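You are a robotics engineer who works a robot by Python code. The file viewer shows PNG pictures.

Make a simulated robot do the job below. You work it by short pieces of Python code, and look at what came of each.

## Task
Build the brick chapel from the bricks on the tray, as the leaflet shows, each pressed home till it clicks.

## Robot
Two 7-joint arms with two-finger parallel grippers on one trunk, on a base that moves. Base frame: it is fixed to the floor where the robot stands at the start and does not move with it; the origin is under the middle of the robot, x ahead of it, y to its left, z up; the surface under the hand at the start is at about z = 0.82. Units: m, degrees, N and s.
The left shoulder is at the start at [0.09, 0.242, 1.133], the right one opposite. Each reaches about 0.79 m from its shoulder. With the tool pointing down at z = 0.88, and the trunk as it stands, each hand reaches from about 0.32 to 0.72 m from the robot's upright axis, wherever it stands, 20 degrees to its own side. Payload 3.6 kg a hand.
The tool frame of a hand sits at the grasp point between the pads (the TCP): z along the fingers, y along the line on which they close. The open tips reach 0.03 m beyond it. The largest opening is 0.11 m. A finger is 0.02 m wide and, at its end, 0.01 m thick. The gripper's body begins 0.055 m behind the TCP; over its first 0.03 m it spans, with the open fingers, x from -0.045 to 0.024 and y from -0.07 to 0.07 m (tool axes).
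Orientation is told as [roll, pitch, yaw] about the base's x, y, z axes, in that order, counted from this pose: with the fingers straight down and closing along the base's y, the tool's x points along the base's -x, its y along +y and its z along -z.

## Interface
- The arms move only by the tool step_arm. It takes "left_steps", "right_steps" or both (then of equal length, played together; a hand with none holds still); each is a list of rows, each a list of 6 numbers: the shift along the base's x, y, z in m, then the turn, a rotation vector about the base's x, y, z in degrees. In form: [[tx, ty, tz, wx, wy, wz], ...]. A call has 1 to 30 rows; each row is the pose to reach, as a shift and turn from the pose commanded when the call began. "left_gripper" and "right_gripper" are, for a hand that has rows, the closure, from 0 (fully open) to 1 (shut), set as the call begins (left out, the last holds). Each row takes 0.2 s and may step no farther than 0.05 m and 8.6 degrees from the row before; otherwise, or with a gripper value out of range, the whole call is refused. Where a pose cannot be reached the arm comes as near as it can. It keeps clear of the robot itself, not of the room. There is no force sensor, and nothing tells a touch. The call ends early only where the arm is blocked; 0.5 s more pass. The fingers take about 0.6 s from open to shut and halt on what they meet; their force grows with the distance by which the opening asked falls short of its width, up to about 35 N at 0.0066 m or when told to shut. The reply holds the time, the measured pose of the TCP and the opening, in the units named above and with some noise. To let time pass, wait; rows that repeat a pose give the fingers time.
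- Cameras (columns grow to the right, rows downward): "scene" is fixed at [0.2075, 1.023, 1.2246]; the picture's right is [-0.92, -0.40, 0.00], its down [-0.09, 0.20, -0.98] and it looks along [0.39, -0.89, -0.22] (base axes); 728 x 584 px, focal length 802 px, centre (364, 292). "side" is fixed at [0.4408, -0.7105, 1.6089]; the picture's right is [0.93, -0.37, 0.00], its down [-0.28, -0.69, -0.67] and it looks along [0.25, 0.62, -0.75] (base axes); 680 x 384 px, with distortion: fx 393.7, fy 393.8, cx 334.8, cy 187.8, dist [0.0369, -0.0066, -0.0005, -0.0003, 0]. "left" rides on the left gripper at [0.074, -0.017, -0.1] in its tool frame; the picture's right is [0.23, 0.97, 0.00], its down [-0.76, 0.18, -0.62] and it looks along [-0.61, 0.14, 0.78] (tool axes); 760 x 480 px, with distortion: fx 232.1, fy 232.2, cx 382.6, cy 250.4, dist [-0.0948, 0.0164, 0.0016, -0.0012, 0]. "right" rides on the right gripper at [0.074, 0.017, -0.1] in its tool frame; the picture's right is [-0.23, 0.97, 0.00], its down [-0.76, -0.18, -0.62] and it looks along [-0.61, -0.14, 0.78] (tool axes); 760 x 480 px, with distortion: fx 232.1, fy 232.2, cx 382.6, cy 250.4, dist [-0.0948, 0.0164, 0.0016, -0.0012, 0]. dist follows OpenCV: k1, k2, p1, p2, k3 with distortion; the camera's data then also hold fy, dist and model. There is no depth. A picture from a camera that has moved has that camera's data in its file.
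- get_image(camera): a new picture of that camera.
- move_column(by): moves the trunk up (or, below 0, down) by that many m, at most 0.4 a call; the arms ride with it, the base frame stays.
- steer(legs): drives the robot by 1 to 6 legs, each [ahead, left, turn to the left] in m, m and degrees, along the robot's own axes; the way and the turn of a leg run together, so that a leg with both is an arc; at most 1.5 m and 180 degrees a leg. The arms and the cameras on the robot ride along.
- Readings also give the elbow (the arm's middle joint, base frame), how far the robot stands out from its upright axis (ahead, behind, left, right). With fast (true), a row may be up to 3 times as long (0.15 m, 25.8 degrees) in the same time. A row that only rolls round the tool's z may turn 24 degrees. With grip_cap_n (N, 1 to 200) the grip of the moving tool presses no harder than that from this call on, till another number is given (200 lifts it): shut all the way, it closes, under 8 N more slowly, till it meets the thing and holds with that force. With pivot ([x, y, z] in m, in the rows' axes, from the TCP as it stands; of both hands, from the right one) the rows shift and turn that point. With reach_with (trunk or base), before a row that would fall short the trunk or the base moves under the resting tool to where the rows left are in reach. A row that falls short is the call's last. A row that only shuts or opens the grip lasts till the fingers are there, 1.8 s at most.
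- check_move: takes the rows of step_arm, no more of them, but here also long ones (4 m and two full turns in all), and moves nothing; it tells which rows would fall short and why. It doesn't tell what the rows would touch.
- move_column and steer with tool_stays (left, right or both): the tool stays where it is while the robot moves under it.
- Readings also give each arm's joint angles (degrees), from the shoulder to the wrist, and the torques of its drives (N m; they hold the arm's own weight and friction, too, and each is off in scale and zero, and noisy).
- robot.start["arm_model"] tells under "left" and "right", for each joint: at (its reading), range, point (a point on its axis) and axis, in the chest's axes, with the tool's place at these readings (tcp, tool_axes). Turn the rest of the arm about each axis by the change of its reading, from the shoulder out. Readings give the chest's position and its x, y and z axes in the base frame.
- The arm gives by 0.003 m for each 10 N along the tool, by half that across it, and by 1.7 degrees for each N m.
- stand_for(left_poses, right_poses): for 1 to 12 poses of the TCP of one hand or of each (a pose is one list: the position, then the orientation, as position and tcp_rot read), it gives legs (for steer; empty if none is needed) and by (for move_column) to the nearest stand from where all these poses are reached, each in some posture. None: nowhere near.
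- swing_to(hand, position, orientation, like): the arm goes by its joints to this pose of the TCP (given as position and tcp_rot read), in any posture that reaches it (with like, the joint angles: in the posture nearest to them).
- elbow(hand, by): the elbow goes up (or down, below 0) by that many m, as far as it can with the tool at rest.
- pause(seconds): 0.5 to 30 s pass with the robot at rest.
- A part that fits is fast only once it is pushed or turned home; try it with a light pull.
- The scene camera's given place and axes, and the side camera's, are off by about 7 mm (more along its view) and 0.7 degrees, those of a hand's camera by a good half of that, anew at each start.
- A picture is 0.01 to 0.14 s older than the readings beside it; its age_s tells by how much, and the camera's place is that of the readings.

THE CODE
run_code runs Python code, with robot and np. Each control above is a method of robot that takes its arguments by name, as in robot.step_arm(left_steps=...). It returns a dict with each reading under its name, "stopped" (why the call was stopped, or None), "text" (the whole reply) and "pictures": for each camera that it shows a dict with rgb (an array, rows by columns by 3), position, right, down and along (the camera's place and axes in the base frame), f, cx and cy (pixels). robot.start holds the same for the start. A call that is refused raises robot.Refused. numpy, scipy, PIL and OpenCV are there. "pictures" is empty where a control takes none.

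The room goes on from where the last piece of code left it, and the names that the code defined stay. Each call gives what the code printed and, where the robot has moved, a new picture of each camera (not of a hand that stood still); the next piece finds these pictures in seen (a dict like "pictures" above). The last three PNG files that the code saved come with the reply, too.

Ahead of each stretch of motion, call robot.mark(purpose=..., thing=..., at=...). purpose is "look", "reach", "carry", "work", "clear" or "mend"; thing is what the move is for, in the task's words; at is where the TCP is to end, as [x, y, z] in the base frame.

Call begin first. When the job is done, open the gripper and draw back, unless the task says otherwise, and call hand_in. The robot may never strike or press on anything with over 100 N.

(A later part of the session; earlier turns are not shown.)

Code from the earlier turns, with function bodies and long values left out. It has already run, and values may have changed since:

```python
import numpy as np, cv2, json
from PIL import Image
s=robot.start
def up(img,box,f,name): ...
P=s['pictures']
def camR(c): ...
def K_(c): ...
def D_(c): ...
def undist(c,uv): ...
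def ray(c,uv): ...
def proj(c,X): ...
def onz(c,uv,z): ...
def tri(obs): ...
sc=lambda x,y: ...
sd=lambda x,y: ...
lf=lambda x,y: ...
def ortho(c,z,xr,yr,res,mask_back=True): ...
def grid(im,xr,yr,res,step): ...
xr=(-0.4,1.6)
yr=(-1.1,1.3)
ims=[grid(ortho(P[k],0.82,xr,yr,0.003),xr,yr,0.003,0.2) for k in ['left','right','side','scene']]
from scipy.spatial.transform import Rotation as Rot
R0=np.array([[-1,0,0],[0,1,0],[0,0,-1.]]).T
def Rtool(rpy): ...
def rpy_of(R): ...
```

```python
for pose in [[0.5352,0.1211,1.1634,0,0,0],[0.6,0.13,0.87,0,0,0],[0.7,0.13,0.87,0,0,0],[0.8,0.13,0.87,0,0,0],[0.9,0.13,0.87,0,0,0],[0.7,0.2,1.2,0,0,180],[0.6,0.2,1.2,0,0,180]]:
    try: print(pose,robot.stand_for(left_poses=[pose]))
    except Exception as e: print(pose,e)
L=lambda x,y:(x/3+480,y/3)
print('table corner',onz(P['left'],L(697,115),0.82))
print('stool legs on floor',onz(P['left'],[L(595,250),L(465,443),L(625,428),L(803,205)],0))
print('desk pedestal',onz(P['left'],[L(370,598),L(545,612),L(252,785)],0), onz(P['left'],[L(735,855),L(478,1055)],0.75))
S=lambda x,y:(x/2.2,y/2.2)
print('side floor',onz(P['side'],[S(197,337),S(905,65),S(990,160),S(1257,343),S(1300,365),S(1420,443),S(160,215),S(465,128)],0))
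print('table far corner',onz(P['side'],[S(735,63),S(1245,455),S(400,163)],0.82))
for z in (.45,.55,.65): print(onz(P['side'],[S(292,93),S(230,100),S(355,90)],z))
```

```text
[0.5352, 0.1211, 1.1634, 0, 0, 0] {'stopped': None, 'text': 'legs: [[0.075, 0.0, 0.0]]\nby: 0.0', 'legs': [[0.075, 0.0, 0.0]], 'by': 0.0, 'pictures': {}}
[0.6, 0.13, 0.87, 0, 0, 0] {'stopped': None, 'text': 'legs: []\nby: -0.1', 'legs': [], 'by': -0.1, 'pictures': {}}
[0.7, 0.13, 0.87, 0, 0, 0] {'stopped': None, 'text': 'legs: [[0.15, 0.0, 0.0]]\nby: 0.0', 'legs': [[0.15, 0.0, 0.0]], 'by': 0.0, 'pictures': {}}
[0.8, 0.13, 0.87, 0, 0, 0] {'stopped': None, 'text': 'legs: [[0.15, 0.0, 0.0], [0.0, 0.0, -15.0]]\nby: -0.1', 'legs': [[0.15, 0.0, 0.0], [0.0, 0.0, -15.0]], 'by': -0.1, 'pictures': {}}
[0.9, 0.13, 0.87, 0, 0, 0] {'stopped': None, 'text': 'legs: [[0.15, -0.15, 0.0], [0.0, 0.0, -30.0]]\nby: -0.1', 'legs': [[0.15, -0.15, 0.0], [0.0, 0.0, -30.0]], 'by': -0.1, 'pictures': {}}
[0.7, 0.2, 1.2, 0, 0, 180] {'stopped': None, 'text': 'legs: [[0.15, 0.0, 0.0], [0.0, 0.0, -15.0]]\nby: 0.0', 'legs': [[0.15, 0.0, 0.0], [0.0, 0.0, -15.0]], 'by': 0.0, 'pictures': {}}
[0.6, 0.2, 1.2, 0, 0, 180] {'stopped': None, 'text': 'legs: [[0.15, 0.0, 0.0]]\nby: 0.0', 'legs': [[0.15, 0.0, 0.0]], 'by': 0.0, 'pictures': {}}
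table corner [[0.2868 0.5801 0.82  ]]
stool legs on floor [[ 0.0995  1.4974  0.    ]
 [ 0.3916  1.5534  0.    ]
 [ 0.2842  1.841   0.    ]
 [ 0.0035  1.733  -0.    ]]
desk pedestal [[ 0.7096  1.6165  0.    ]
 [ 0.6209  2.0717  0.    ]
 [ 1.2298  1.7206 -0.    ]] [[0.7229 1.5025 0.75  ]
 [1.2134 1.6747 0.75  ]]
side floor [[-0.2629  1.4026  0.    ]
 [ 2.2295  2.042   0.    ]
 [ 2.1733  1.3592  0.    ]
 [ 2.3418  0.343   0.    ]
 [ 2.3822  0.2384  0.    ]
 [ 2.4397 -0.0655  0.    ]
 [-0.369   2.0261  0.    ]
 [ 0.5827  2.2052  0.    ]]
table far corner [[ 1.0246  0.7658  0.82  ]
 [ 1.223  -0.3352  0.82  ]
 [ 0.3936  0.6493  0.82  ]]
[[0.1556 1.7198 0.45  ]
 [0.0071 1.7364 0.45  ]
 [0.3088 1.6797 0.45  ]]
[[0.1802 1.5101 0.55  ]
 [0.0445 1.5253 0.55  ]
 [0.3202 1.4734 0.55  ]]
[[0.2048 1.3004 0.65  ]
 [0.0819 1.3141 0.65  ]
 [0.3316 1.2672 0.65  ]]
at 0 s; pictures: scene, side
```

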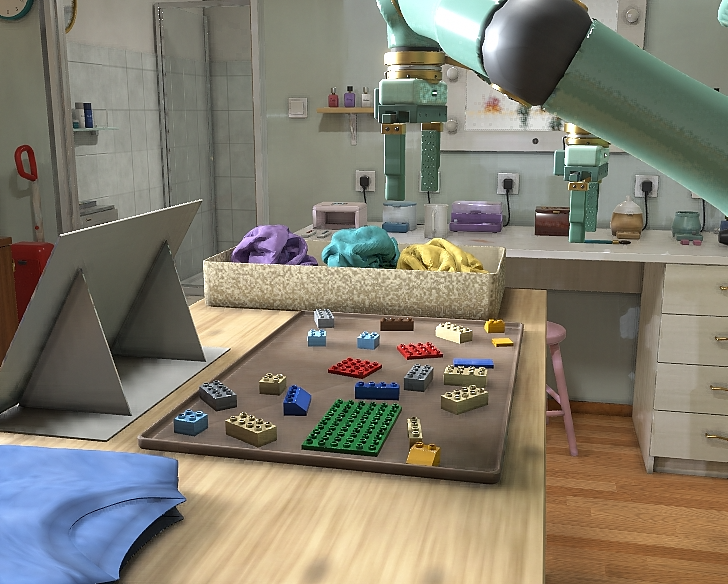

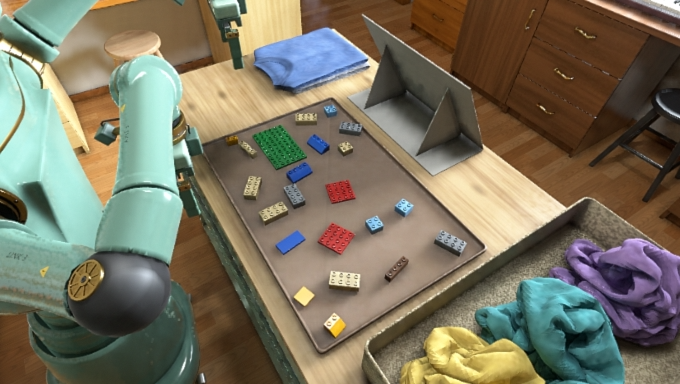

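```python
TH=np.radians(10.5); nh=np.array([np.cos(TH),np.sin(TH)]); th_=np.array([-np.sin(TH),np.cos(TH)])
def NT(n,t): return n*nh+t*th_
def toNT(p): p=np.array(p)[...,:2]; return np.stack([p@nh,p@th_],-1)
def legs_to(start,wps):
    x,y,h=start; out=[]
    for (X,Y,H) in wps:
        dth=np.radians(H-h); a=np.radians(h)+dth/2
        d=np.array([X-x,Y-y]); v=np.array([[np.cos(a),np.sin(a)],[-np.sin(a),np.cos(a)]])@d
        v=v/np.sinc(dth/2/np.pi)
        out.append([round(float(v[0]),4),round(float(v[1]),4),round(float(H-h),2)]); x,y,h=X,Y,H
    return out
st=s['robot x, y, heading']
wps=[(*NT(-0.01,0.72),-12),(*NT(0.26,0.97),-12)]
legs=legs_to(st,wps); print(wps,legs)
robot.mark(purpose='look',thing='leaflet',at=[1.26,0.15,1.08])
r=robot.steer(legs=legs); print(r['text'])
print(toNT(r['robot x, y, heading']))
```

```text
[(np.float64(-0.14104212742998573), np.float64(0.7061211781911259), -12), (np.float64(0.07887781623924517), np.float64(1.0011384969649944), -12)] [[-0.2099, 0.6908, -12.0], [0.1538, 0.3343, 0.0]]
t: 6.8
left_position: [0.6401, 1.0019, 1.1624]
left_tcp_rot: [-0.2, 0.1, -12.4]
left_opening: 0.11
left_joint angles: [131.7, 22.1, -96.6, 75.3, 161.6, -127.5, 99.7]
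left_joint torques: [11.49, -1.47, 3.56, -3.09, 0.12, 0.33, -0.04]
left_elbow: [0.5036, 1.2446, 1.2831]
right_position: [0.4199, 0.7509, 1.0823]
right_tcp_rot: [-0.1, 0.2, -12.4]
right_opening: 0.11
right_joint angles: [121.8, 46.4, -83.7, 126.1, -107.7, 121.9, -139.8]
right_joint torques: [11.57, -1.26, 6.63, -1.58, 0.12, 0.08, -0.16]
right_elbow: [0.2976, 0.4941, 1.2185]
trunk travel left (down, up): [-0.25, 0.513]
robot x, y, heading: [0.0916, 0.999, -12.5]
stands out: [0.591, 0.322, 0.404, 0.511]
chest position: [0.1593, 0.9842, 1.137]
chest axes: [[0.9572, -0.212, -0.1971], [0.216, 0.9764, -0.0015], [0.1928, -0.0411, 0.9804]]
[0.2721 0.9656]
at 7 s; pictures: scene, right, left, side
```

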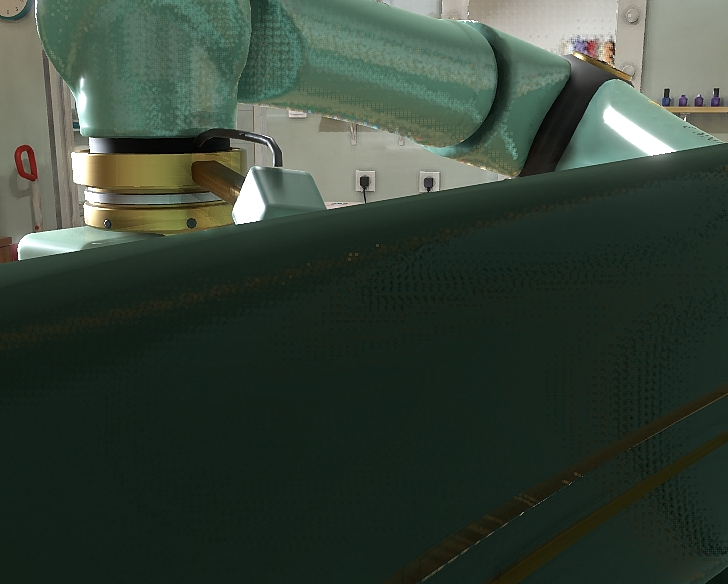

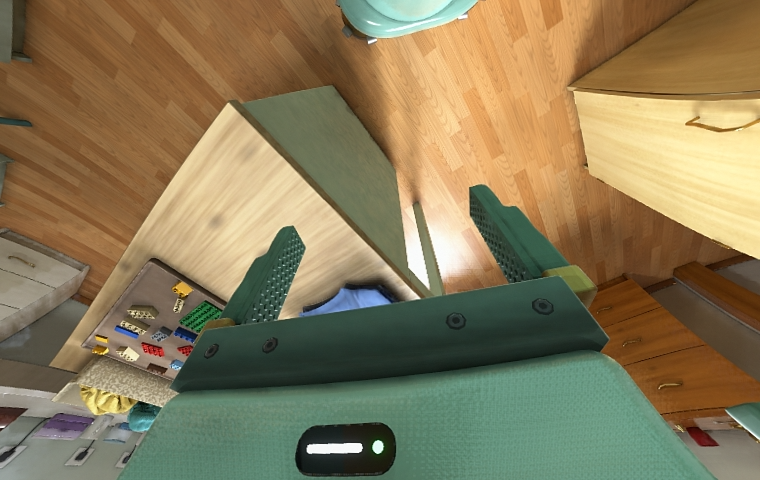

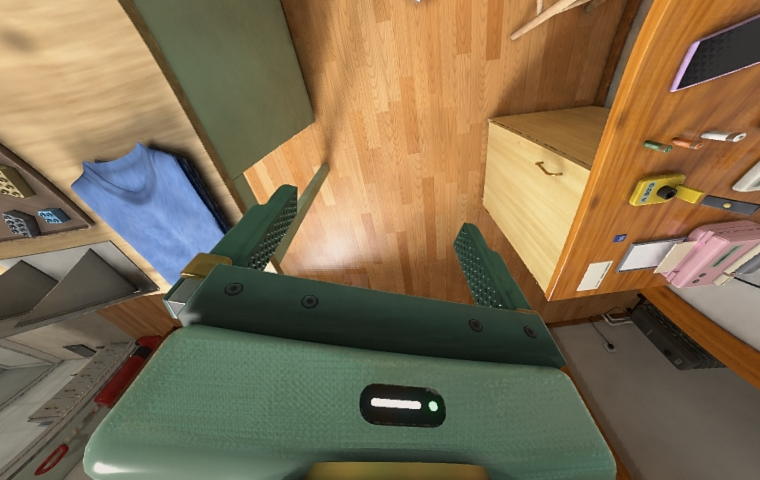

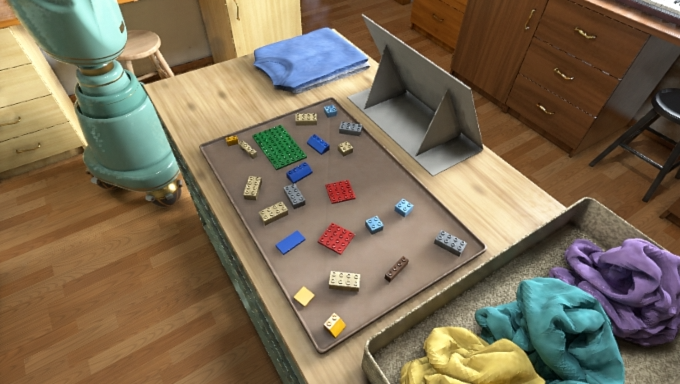

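```python
wps=[(*NT(1.2,0.99),-55),(*NT(1.58,0.74),-100),(*NT(1.60,0.42),-125)]
legs=legs_to(r['robot x, y, heading'],wps); print(legs)
robot.mark(purpose='look',thing='leaflet',at=[1.29,0.2,1.16])
r=robot.steer(legs=legs); print(r['text'])
print(toNT(r['robot x, y, heading']),toNT(r['left_position']),toNT(r['right_position']))
```

```text
[[0.6627, 0.6805, -42.5], [0.27, 0.3808, -45.0], [0.2595, 0.1926, -25.0]]
t: 24.1
left_position: [1.3057, 0.2012, 1.1628]
left_tcp_rot: [0.0, 0.1, -124.0]
left_opening: 0.11
left_joint angles: [131.7, 22.1, -96.7, 75.3, 161.6, -127.5, 99.7]
left_joint torques: [11.51, -0.99, 3.06, -3.23, 0.08, 0.32, -0.02]
left_elbow: [1.583, 0.2354, 1.2837]
right_position: [1.1544, 0.4969, 1.0816]
right_tcp_rot: [0.0, 0.0, -124.0]
right_opening: 0.11
right_joint angles: [121.8, 46.4, -83.7, 126.1, -107.7, 121.8, -139.8]
right_joint torques: [11.36, -1.39, 6.66, -1.63, 0.09, 0.0, -0.16]
right_elbow: [0.9598, 0.7103, 1.2185]
trunk travel left (down, up): [-0.25, 0.513]
robot x, y, heading: [1.5067, 0.7107, -124.1]
stands out: [0.59, 0.328, 0.401, 0.513]
chest position: [1.4653, 0.6529, 1.1358]
chest axes: [[-0.5491, -0.8123, -0.1963], [0.8284, -0.5601, 0.0003], [-0.1102, -0.1625, 0.9805]]
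cut short: leg 1
[1.611  0.4242] [ 1.3205 -0.0401] [1.2256 0.2782]
at 24 s; pictures: scene, right, left, side
```

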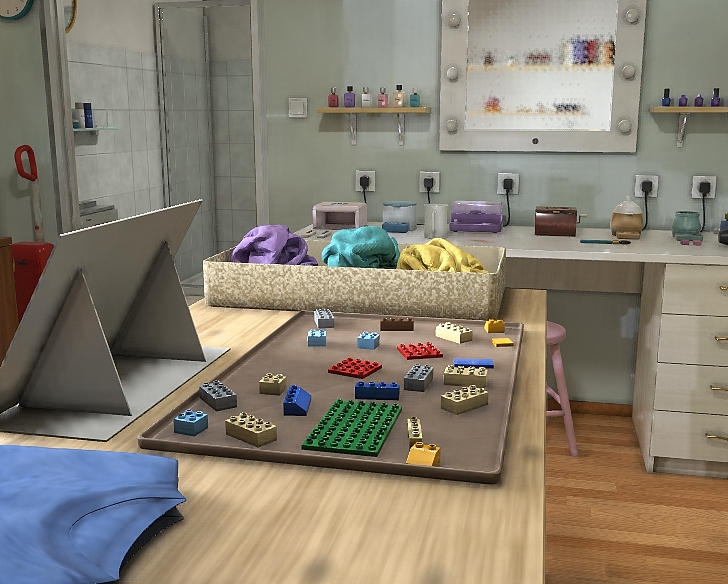

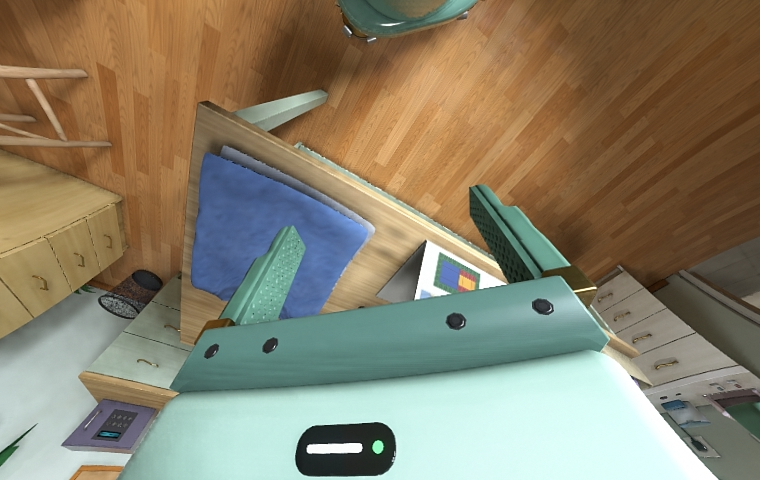

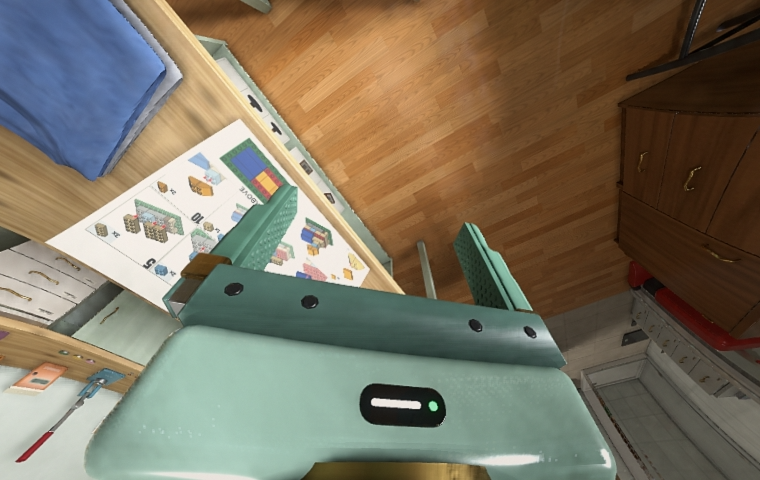

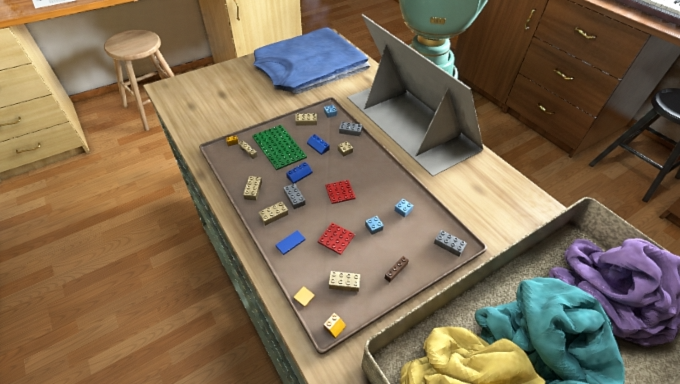

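```python
print(r['stopped'])
V1=dict(seen)
cl=V1['left']
up(cl['rgb'],(30,100,400,330),4,'a.png')
print('TR',tri([(P['scene'],sc(158,143)),(P['side'],sd(584,46)),(cl,(46,244))]))
print('BR',tri([(cl,(239.5,119.5)),(V1['right'],(426,240))]))
print('BL',tri([(cl,(369,271)),(P['side'],sd(968,480))]))
```

```text
None
TR (array([0.9262, 0.288 , 1.0846]), [array([-1. , -5.9]), array([1.2, 5.4]), array([-16.9,  -1.3])])
BR (array([1.0741, 0.3081, 0.8173]), [array([-0.4,  0.3]), array([ 0.2, -0.4])])
BL (array([ 1.1496, -0.0929,  0.8331]), [array([-2.3, -0.9]), array([2.4, 0.1])])
at 24 s; pictures: a.png
```

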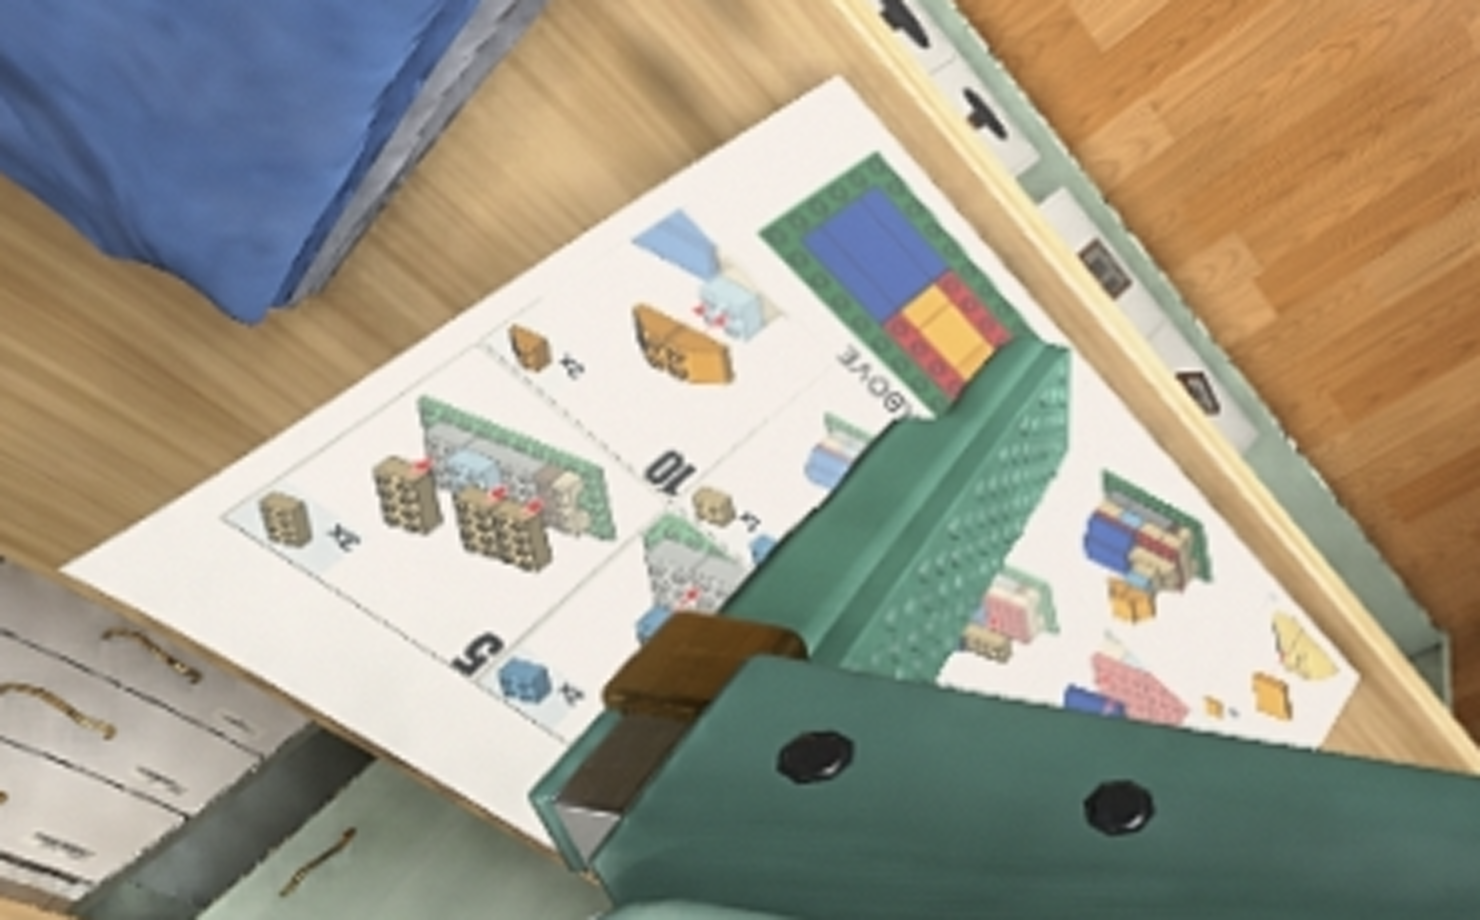

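```python
n3=np.r_[nh,0]; t3=np.r_[th_,0]; z3=np.array([0,0,1.])
BR=np.array([1.074,0.308,0.82]); 
TRc=np.array([0.921,0.280,1.085])
lv=(TRc-BR); lv-= (lv@t3)*t3; LH=np.linalg.norm(lv); lv/=LH
ln=np.cross(t3,lv); print(lv,ln,LH,toNT(BR),toNT([1.1496,-0.0929]))
LW=0.42
LO=BR-LW*t3   # bottom left as the reader sees it
def leaf(u,v,d=0): return LO+u*t3+v*lv+d*ln
def rect(c,ur=(-0.02,0.44),vr=(-0.02,0.33),res=0.0003):
    us=np.arange(ur[0],ur[1],res); vs=np.arange(vr[1],vr[0],-res)
    U,Vv=np.meshgrid(us,vs)
    pts=LO+U.reshape(-1,1)*t3+Vv.reshape(-1,1)*lv
    p=(pts-c['position'])@camR(c).T
    uv=proj(c,pts); uv[(p[:,2]<0.01)|(np.hypot(p[:,0],p[:,1])>2.6*p[:,2])]=-10
    return cv2.remap(c['rgb'],uv[:,0].reshape(U.shape).astype('f'),uv[:,1].reshape(U.shape).astype('f'),cv2.INTER_CUBIC)
Image.fromarray(rect(cl,res=0.0004)).save('a.png')
CAMP={'left':np.array([0.074,-0.017,-0.1]),'right':np.array([0.074,0.017,-0.1])}
def look_pose(u,v,d,hand='left'):
    z=-ln; x=-lv; y=np.cross(z,x); R=np.array([x,y,z]).T
    return leaf(u,v,d)-R@CAMP[hand],R
cur={}
def sync(r):
    for h in ('left','right'):
        cur[h]=(np.array(r[h+'_position']),Rtool(r[h+'_tcp_rot']))
sync(r)
def row_to(h,p,R):
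    p0,Rr=cur[h]
    return list(p-p0)+list(Rot.from_matrix(R@Rr.T).as_rotvec(degrees=True))
rows=[]
for u,v in [(0.31,0.21),(0.13,0.21),(0.13,0.11),(0.31,0.11),(0.31,0.02),(0.13,0.02)]:
    p,R=look_pose(u,v,0.17); print(p,rpy_of(R)); rows.append(row_to('left',p,R))
print(robot.check_move(left_steps=rows)['text'])
```

```text
[-0.4977 -0.0922  0.8624] [0.848  0.1572 0.5062] 0.3072749206664964 [1.1121 0.1071] [ 1.1134 -0.3008]
[1.0152 0.1679 1.1004] [   0.      -59.5894 -169.5   ]
[ 1.048  -0.0091  1.1004] [   0.      -59.5894 -169.5   ]
[1.0977 0.0002 1.0141] [   0.      -59.5894 -169.5   ]
[1.0649 0.1772 1.0141] [   0.      -59.5894 -169.5   ]
[1.1097 0.1855 0.9365] [   0.      -59.5894 -169.5   ]
[1.1425 0.0085 0.9365] [   0.      -59.5894 -169.5   ]
left hand would fall short: row 2, 3 (row 2: the arm is stretched; short by 0.106 m and 0.0 degrees; another posture of the arm reaches the last pose; with reach_with the robot looks for a place from which the rows are in reach)
at 24 s; pictures: scene, side, a.png
```

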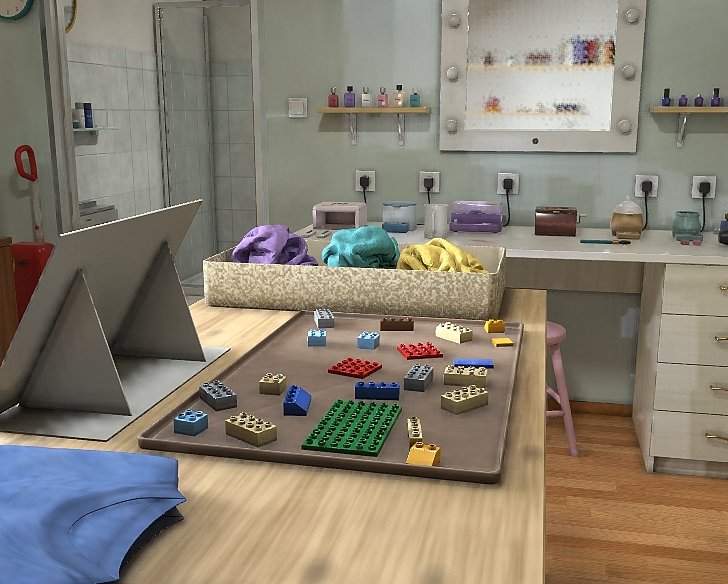

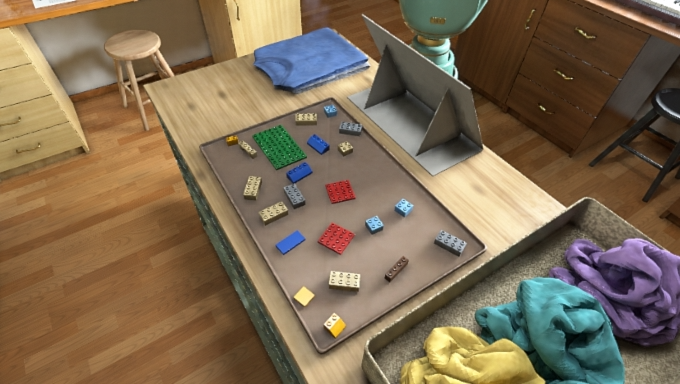

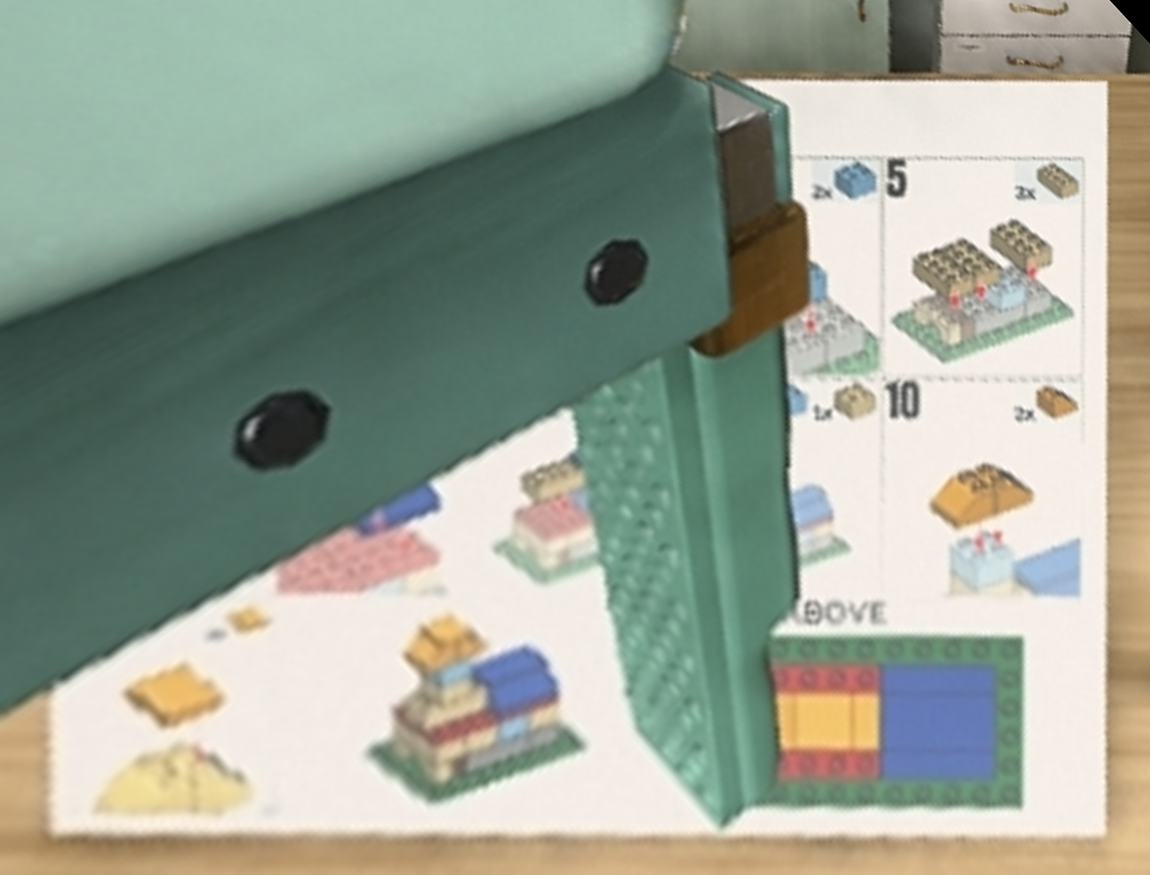

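```python
from scipy.spatial.transform import Slerp
def path_rows(h,wps,vmax=0.04,wmax=7.5,ease=True,start=None):
    p0,Ra=start if start is not None else cur[h]
    pts=[(p0,Ra)]+[(np.array(p,float),R) for p,R in wps]
    cost=[0]
    for (a,A),(b,B) in zip(pts[:-1],pts[1:]):
        ang=np.degrees(Rot.from_matrix(B@A.T).magnitude())
        cost.append(cost[-1]+max(np.linalg.norm(b-a)/vmax,ang/wmax,1e-6))
    T=cost[-1]
    n=max(1,int(np.ceil(T-1e-6)))
    if ease and n>=2:
        w=np.ones(n+1); w[0]=0.5; w[-1]=0.5
    else: w=np.ones(n)
    ss=np.cumsum(w)/w.sum()*T
    sl=Slerp(cost,Rot.from_matrix([R for _,R in pts]))
    out=[]
    for s_ in ss:
        s_=min(s_,T)
        p=np.array([np.interp(s_,cost,[q[0][i] for q in pts]) for i in range(3)])
        out.append((p,sl([s_]).as_matrix()[0]))
    return out
def play(h,poses,grip=None,**kw):
    global r
    for i in range(0,len(poses),30):
        ch=poses[i:i+30]
        rows=[[float(v) for v in row_to(h,p,R)] for p,R in ch]
        a={h+'_steps':rows}
        if grip is not None: a[h+'_gripper']=float(grip)
        r=robot.step_arm(**a,**kw)
        cur[h]=ch[-1]
        if r['stopped']:
            print('STOPPED',r['stopped']); print(r['text']); 
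            cur[h]=(np.array(r[h+'_position']),Rtool(r[h+'_tcp_rot'])); return r
    return r
def go(h,wps,grip=None,vmax=0.04,wmax=7.5,**kw):
    return play(h,path_rows(h,wps,vmax,wmax),grip,**kw)
def chk(h,wps):
    return robot.check_move(**{h+'_steps':[[float(v) for v in row_to(h,p,R)] for p,R in wps]})['text']
robot.mark(purpose='look',thing='leaflet',at=[1.0,0.17,1.1])
r=robot.steer(legs=legs_to(r['robot x, y, heading'],[(*NT(1.60,0.26),-128)])); sync(r); print(r['robot x, y, heading'],r['stopped'])
poses=[look_pose(u,v,0.165) for u,v in [(0.12,0.2),(0.31,0.2),(0.31,0.1),(0.12,0.1)]]
c=chk('left',poses); print(c)
if 'short' not in c:
    robot.mark(purpose='look',thing='leaflet',at=[float(x) for x in poses[0][0]])
    r=go('left',[poses[0]]); print(r['text'])
    LV=[robot.get_image(camera='left')['pictures']['left']]
    Image.fromarray(rect(LV[0])).save('a.png')
```

```text
[1.5184, 0.5439, -127.8] None
every row is in reach
t: 28.8
left_position: [1.0502, -0.0183, 1.0906]
left_tcp_rot: [0.0, -59.6, -169.6]
left_opening: 0.11
left_joint angles: [95.8, 10.1, -66.9, 60.4, 82.0, -54.8, 21.5]
left_joint torques: [14.19, -1.26, 3.43, 1.9, -0.02, 1.24, 0.01]
left_elbow: [1.4905, 0.0642, 1.116]
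right_position: [1.1561, 0.3571, 1.0824]
right_tcp_rot: [0.0, 0.1, -127.8]
right_opening: 0.11
right_joint angles: [121.8, 46.4, -83.6, 126.1, -107.7, 121.8, -139.8]
right_joint torques: [11.07, -1.15, 6.5, -1.7, 0.12, 0.0, -0.15]
right_elbow: [0.9791, 0.5798, 1.2196]
left joints allow a turn about the tool's z of: [190.0, -150.0]
trunk travel left (down, up): [-0.25, 0.513]
robot x, y, heading: [1.5184, 0.5443, -127.8]
stands out: [0.802, 0.327, 0.347, 0.513]
chest position: [1.4791, 0.4921, 1.1362]
chest axes: [[-0.6021, -0.7739, -0.1964], [0.7892, -0.6141, 0.0002], [-0.1208, -0.1549, 0.9805]]
at 29 s; pictures: scene, right, left, side, a.png
```

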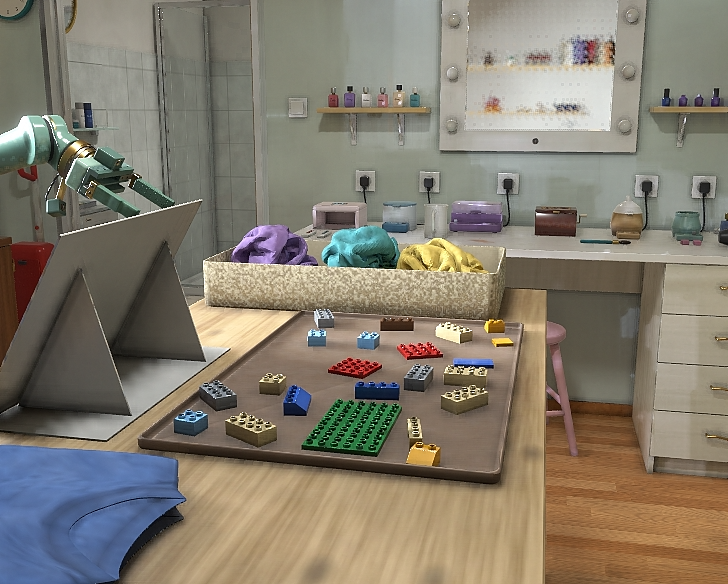

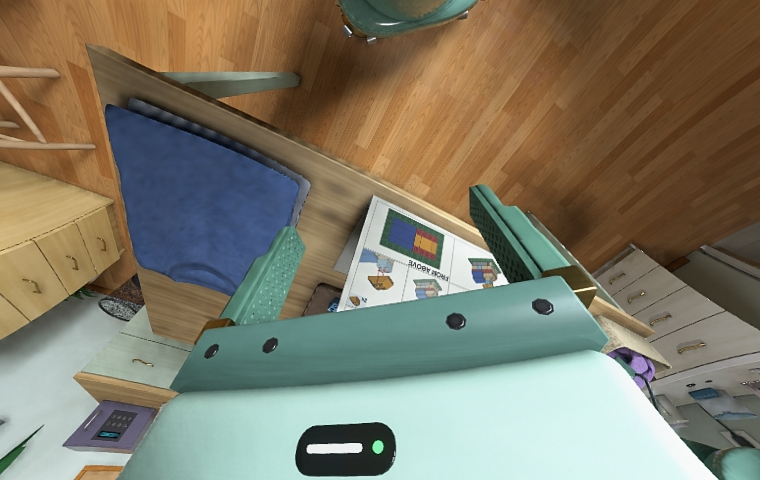

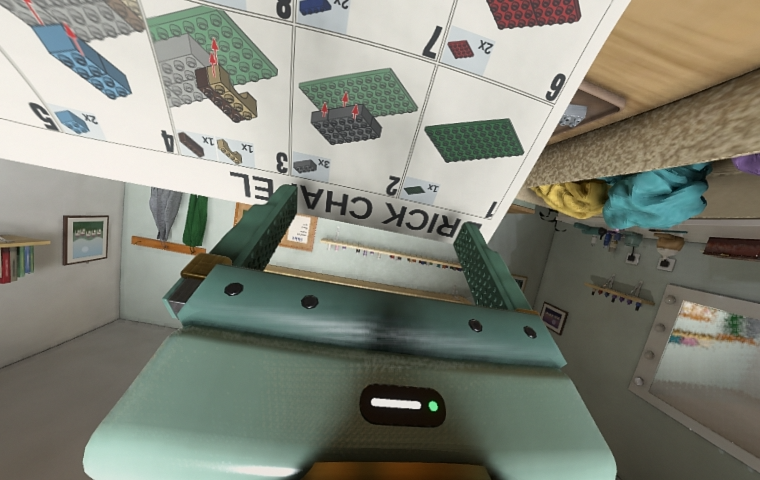

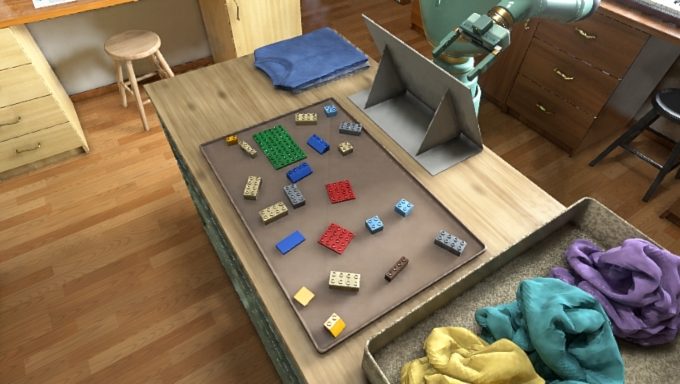

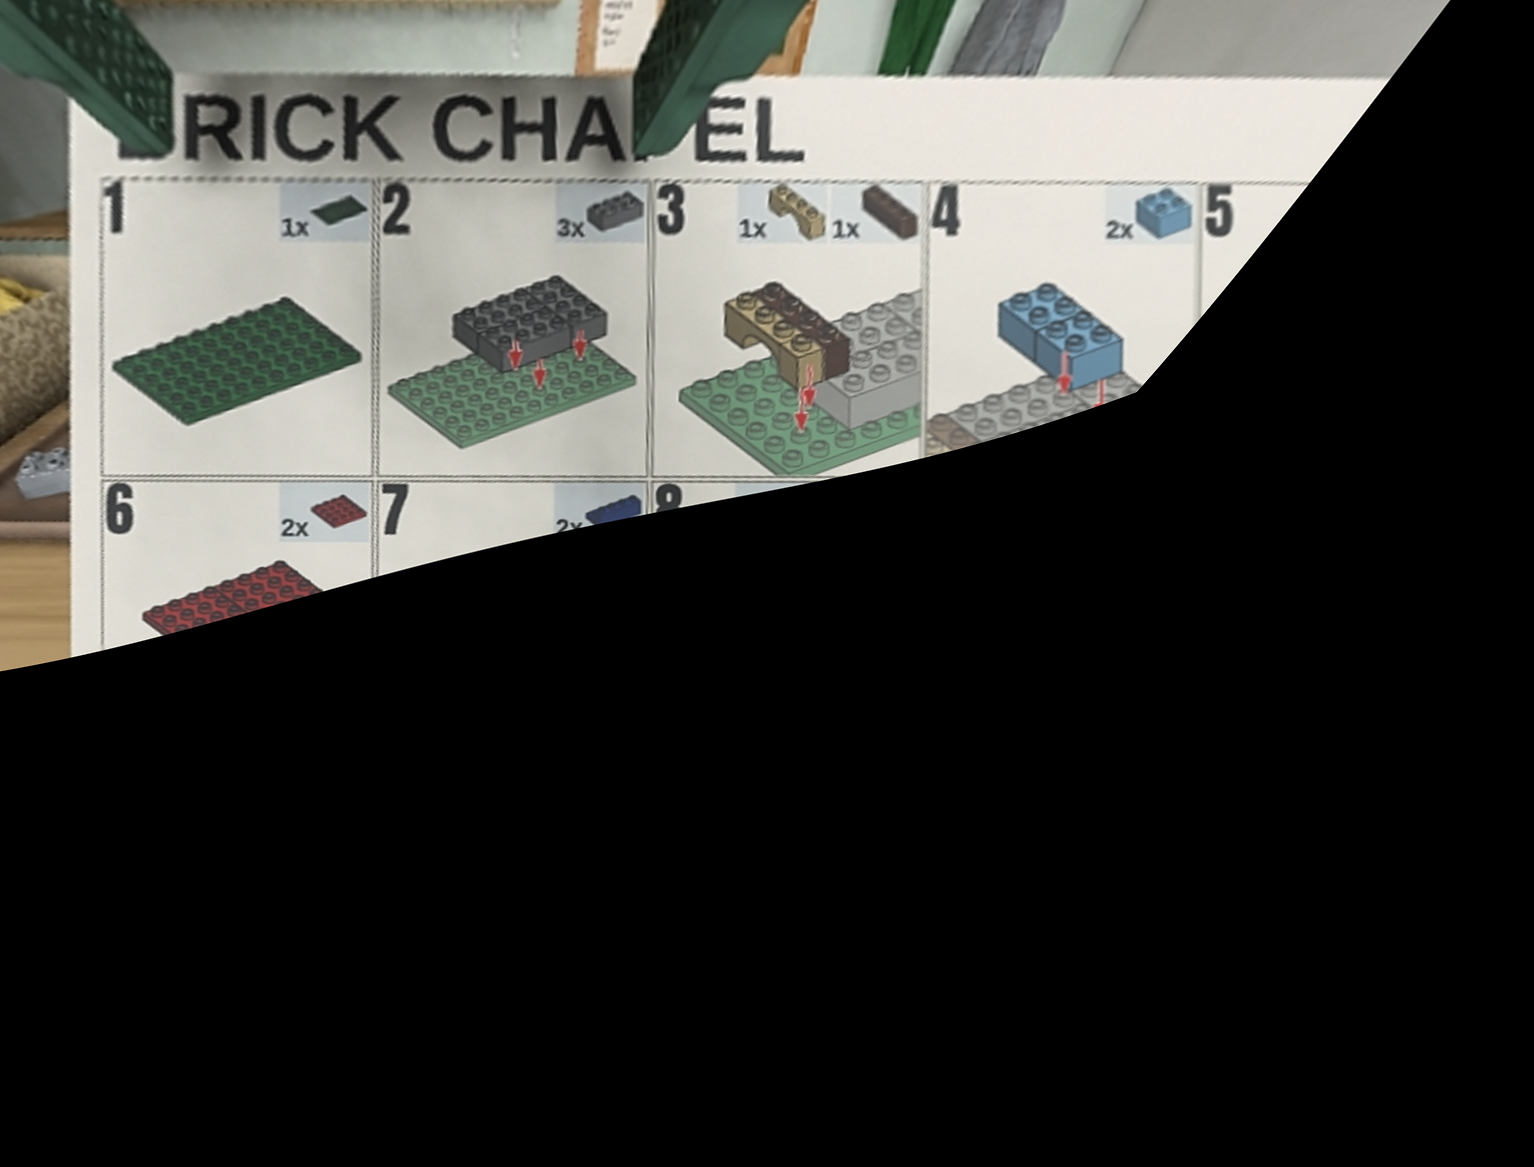

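```python
def shot(cam,n=3):
    ims=[robot.get_image(camera=cam)['pictures'][cam] for i in range(n)]
    c=dict(ims[-1]); c['rgb']=np.clip(np.mean([i['rgb'].astype('f') for i in ims],0)+0.5,0,255).astype('uint8')
    for k in ('position','right','down','along'): c[k]=np.mean([i[k] for i in ims],0)
    M=np.array([c['right'],c['down'],c['along']]); U,_,Vt=np.linalg.svd(M); M=U@Vt
    c['right'],c['down'],c['along']=M
    return c
LV=[shot('left')]
poses=[look_pose(u,v,0.165) for u,v in [(0.31,0.195),(0.31,0.105),(0.12,0.105),(0.15,0.018)]]
c=chk('left',poses); print(c)
if 'short' not in c:
    for p in poses:
        robot.mark(purpose='look',thing='leaflet',at=[float(x) for x in p[0]])
        r=go('left',[p]); 
        if r['stopped']: break
        LV.append(shot('left'))
    print(r['text'])
    Image.fromarray(rect(LV[1],(0.17,0.42),(0.17,0.275),0.00016)).save('a.png')
    Image.fromarray(np.vstack([rect(LV[3],(0.0,0.255),(0.085,0.185),0.00016),rect(LV[2],(0.165,0.42),(0.085,0.185),0.00016)][:2]) if True else 0).save('b.png')
    Image.fromarray(rect(LV[4],(0.0,0.3),(0.0,0.1),0.00019)).save('c.png')
```

```text
every row is in reach
t: 35.3
left_position: [1.1366, 0.0297, 0.9318]
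left_tcp_rot: [0.2, -59.6, -169.5]
left_opening: 0.11
left_joint angles: [79.3, 28.0, -78.0, 91.6, 53.0, -43.2, 45.1]
left_joint torques: [12.12, -0.96, 4.14, 1.79, -0.06, 1.07, -0.06]
left_elbow: [1.586, 0.0411, 1.0318]
right_position: [1.1561, 0.357, 1.0824]
right_tcp_rot: [0.0, 0.1, -127.8]
right_opening: 0.11
right_joint angles: [121.9, 46.4, -83.6, 126.1, -107.7, 121.9, -139.8]
right_joint torques: [11.06, -1.81, 6.61, -1.87, 0.13, 0.04, -0.16]
right_elbow: [0.9791, 0.5798, 1.2196]
left joints allow a turn about the tool's z of: [330.0, -180.0]
trunk travel left (down, up): [-0.25, 0.513]
robot x, y, heading: [1.5183, 0.5443, -127.8]
stands out: [0.713, 0.327, 0.432, 0.513]
chest position: [1.4791, 0.4918, 1.1357]
chest axes: [[-0.6021, -0.7737, -0.1971], [0.7892, -0.6141, 0.0], [-0.121, -0.1555, 0.9804]]
at 35 s; pictures: scene, left, side, a.png, b.png, c.png
```

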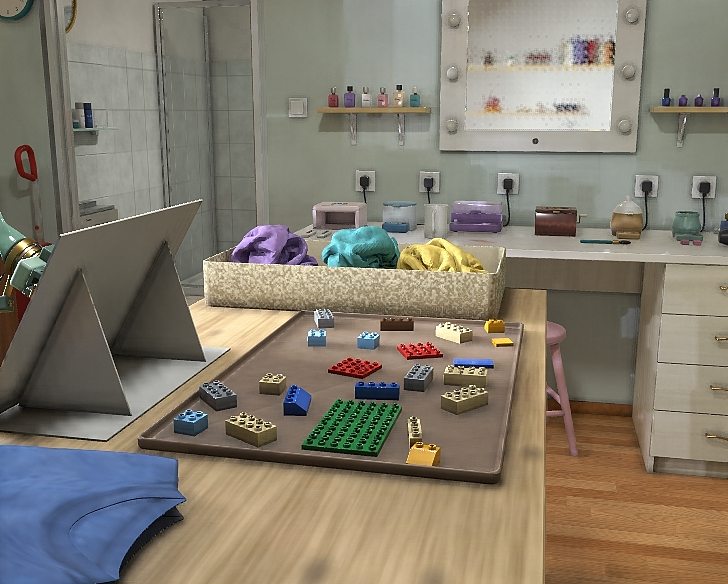

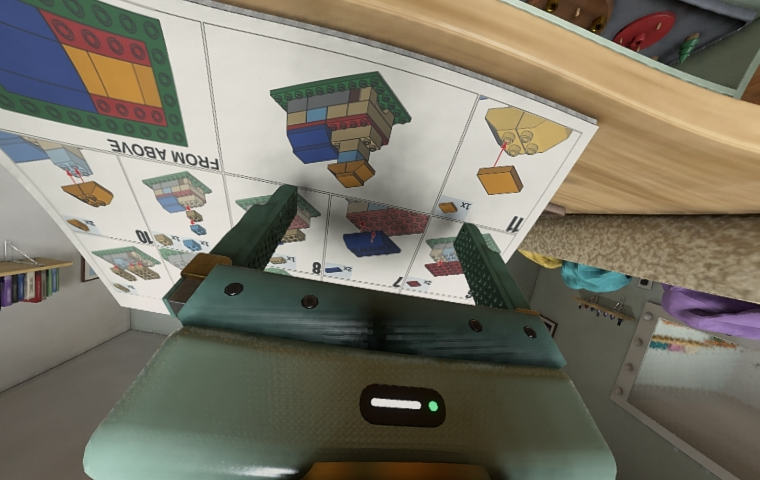

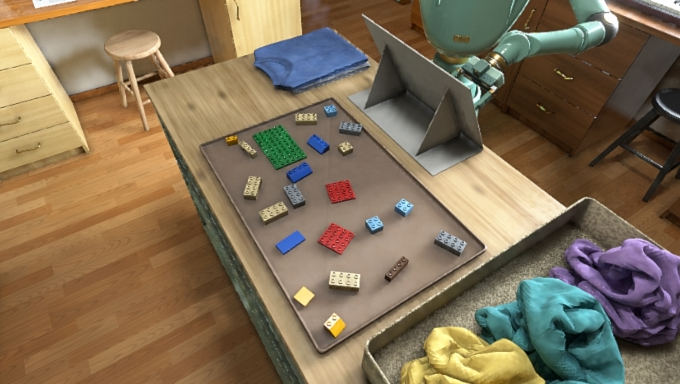

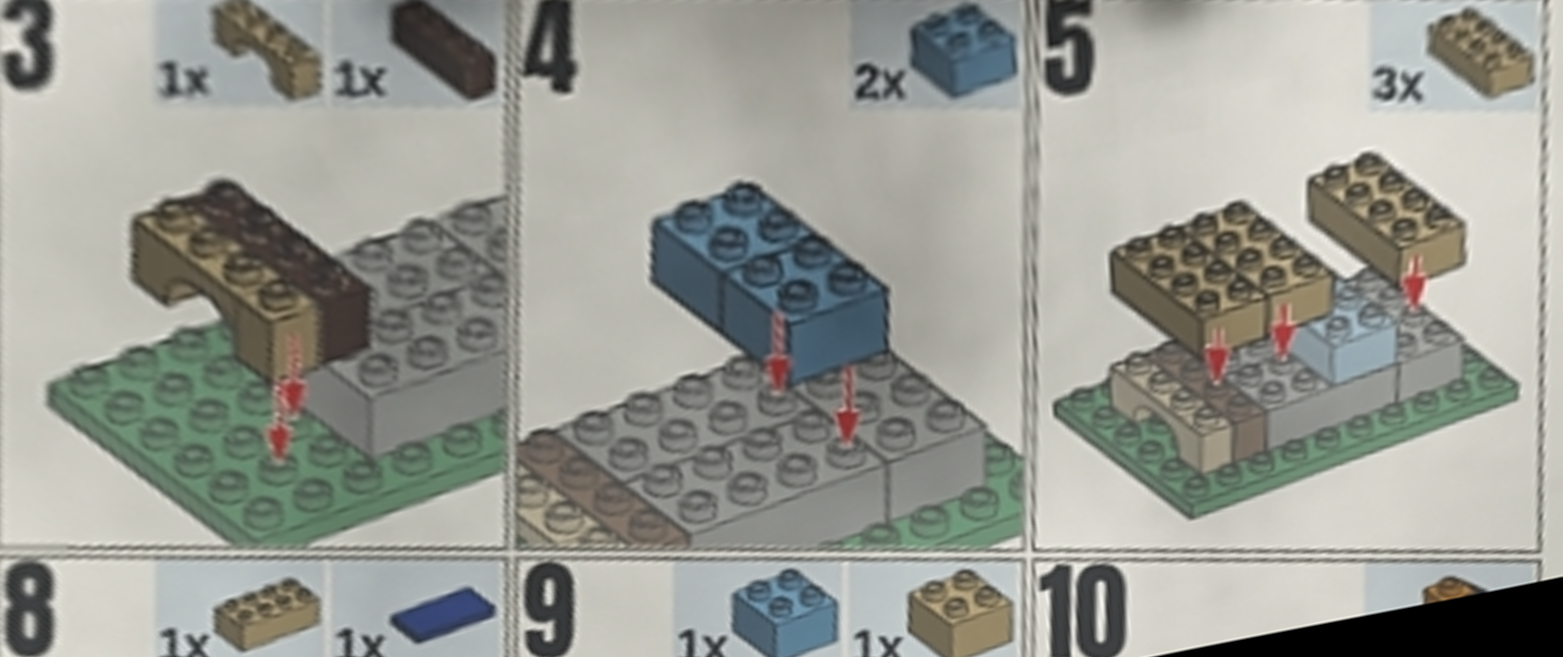

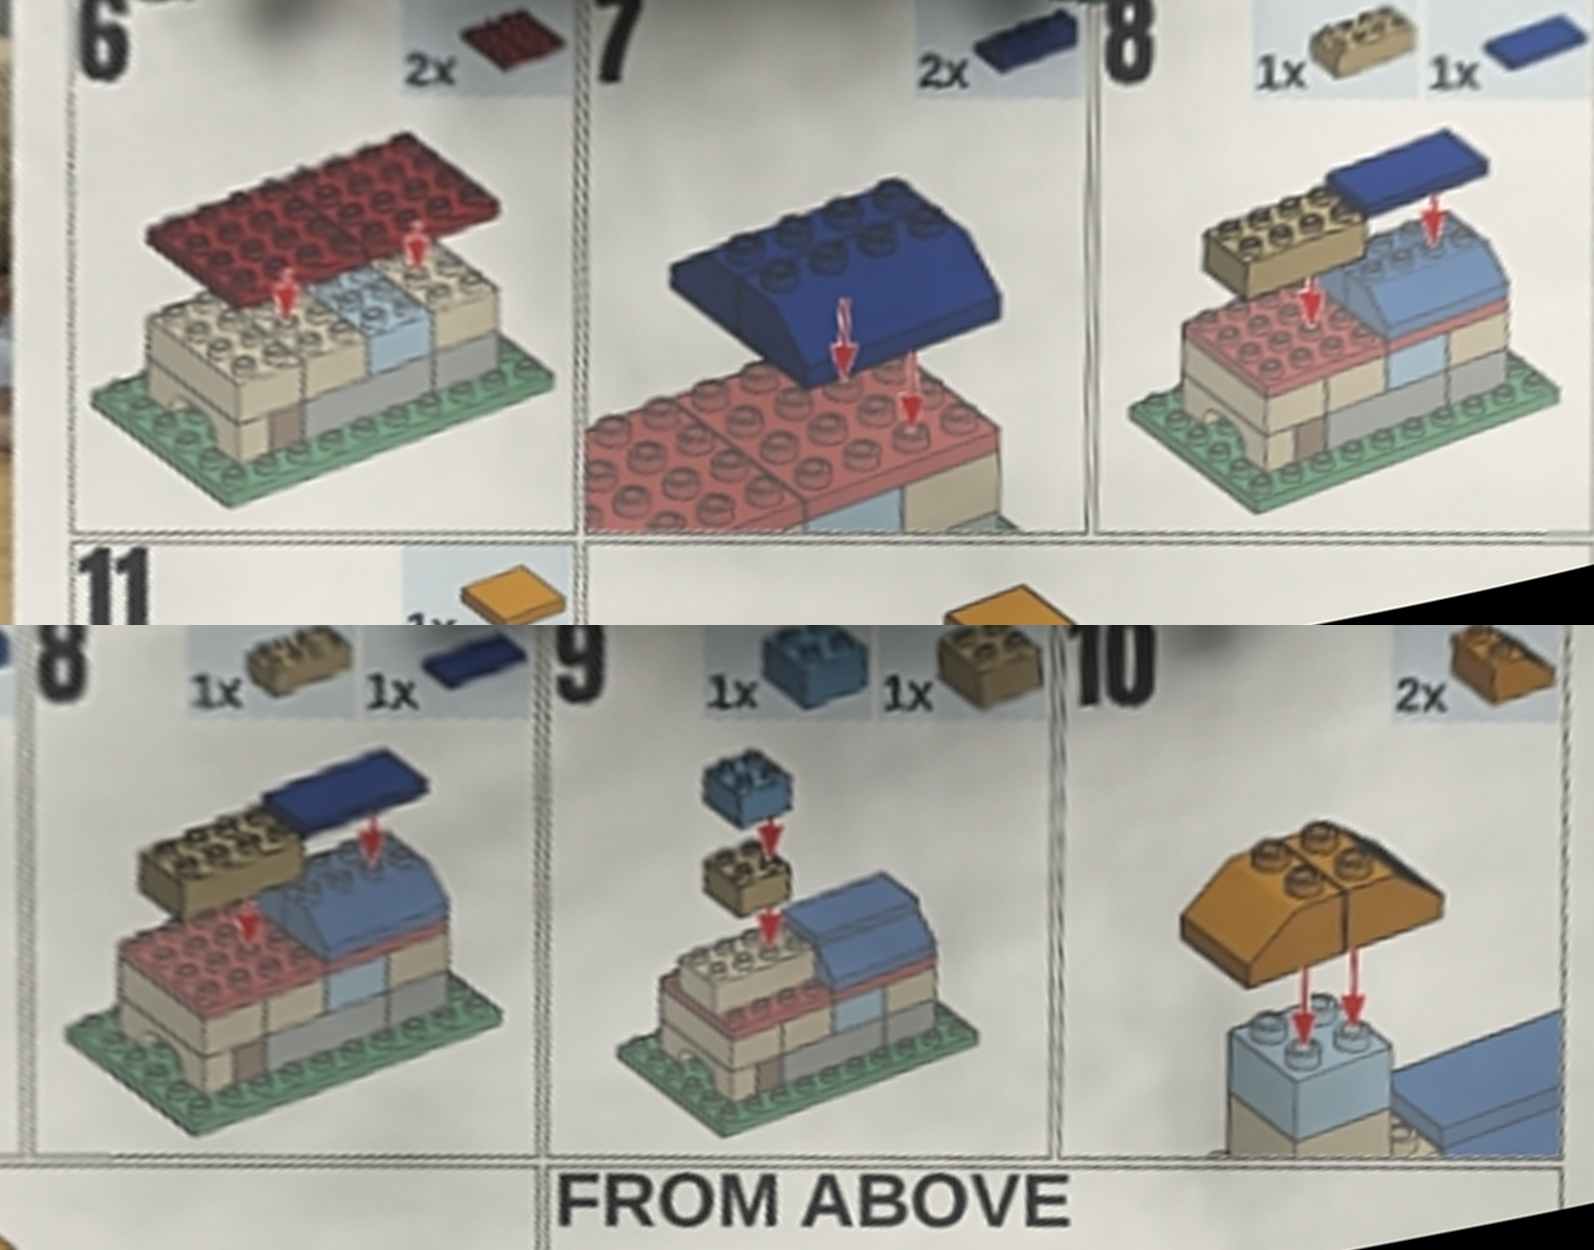

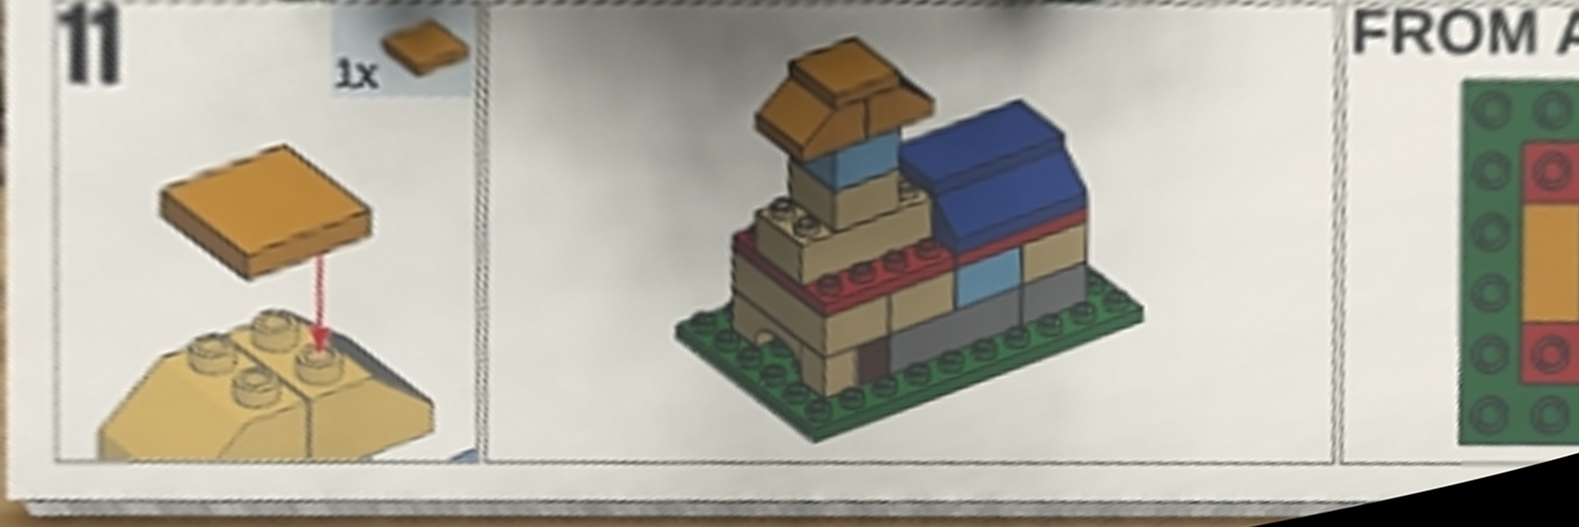

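```python
Image.fromarray(np.hstack([rect(LV[0],(0.09,0.175),(0.175,0.26),0.00011),rect(LV[2],(0.245,0.42),(0.0,0.085),0.00011)[:773,:10]*0+255]) if False else rect(LV[0],(0.09,0.26),(0.175,0.26),0.00011)).save('a.png')
SC0=shot('scene',6); SD0=shot('side',6)
up(SC0['rgb'],(160,360,340,470),8,'b.png')
up(SC0['rgb'],(330,300,530,480),6,'c.png')
```

```text
at 35 s; pictures: a.png, b.png, c.png
```

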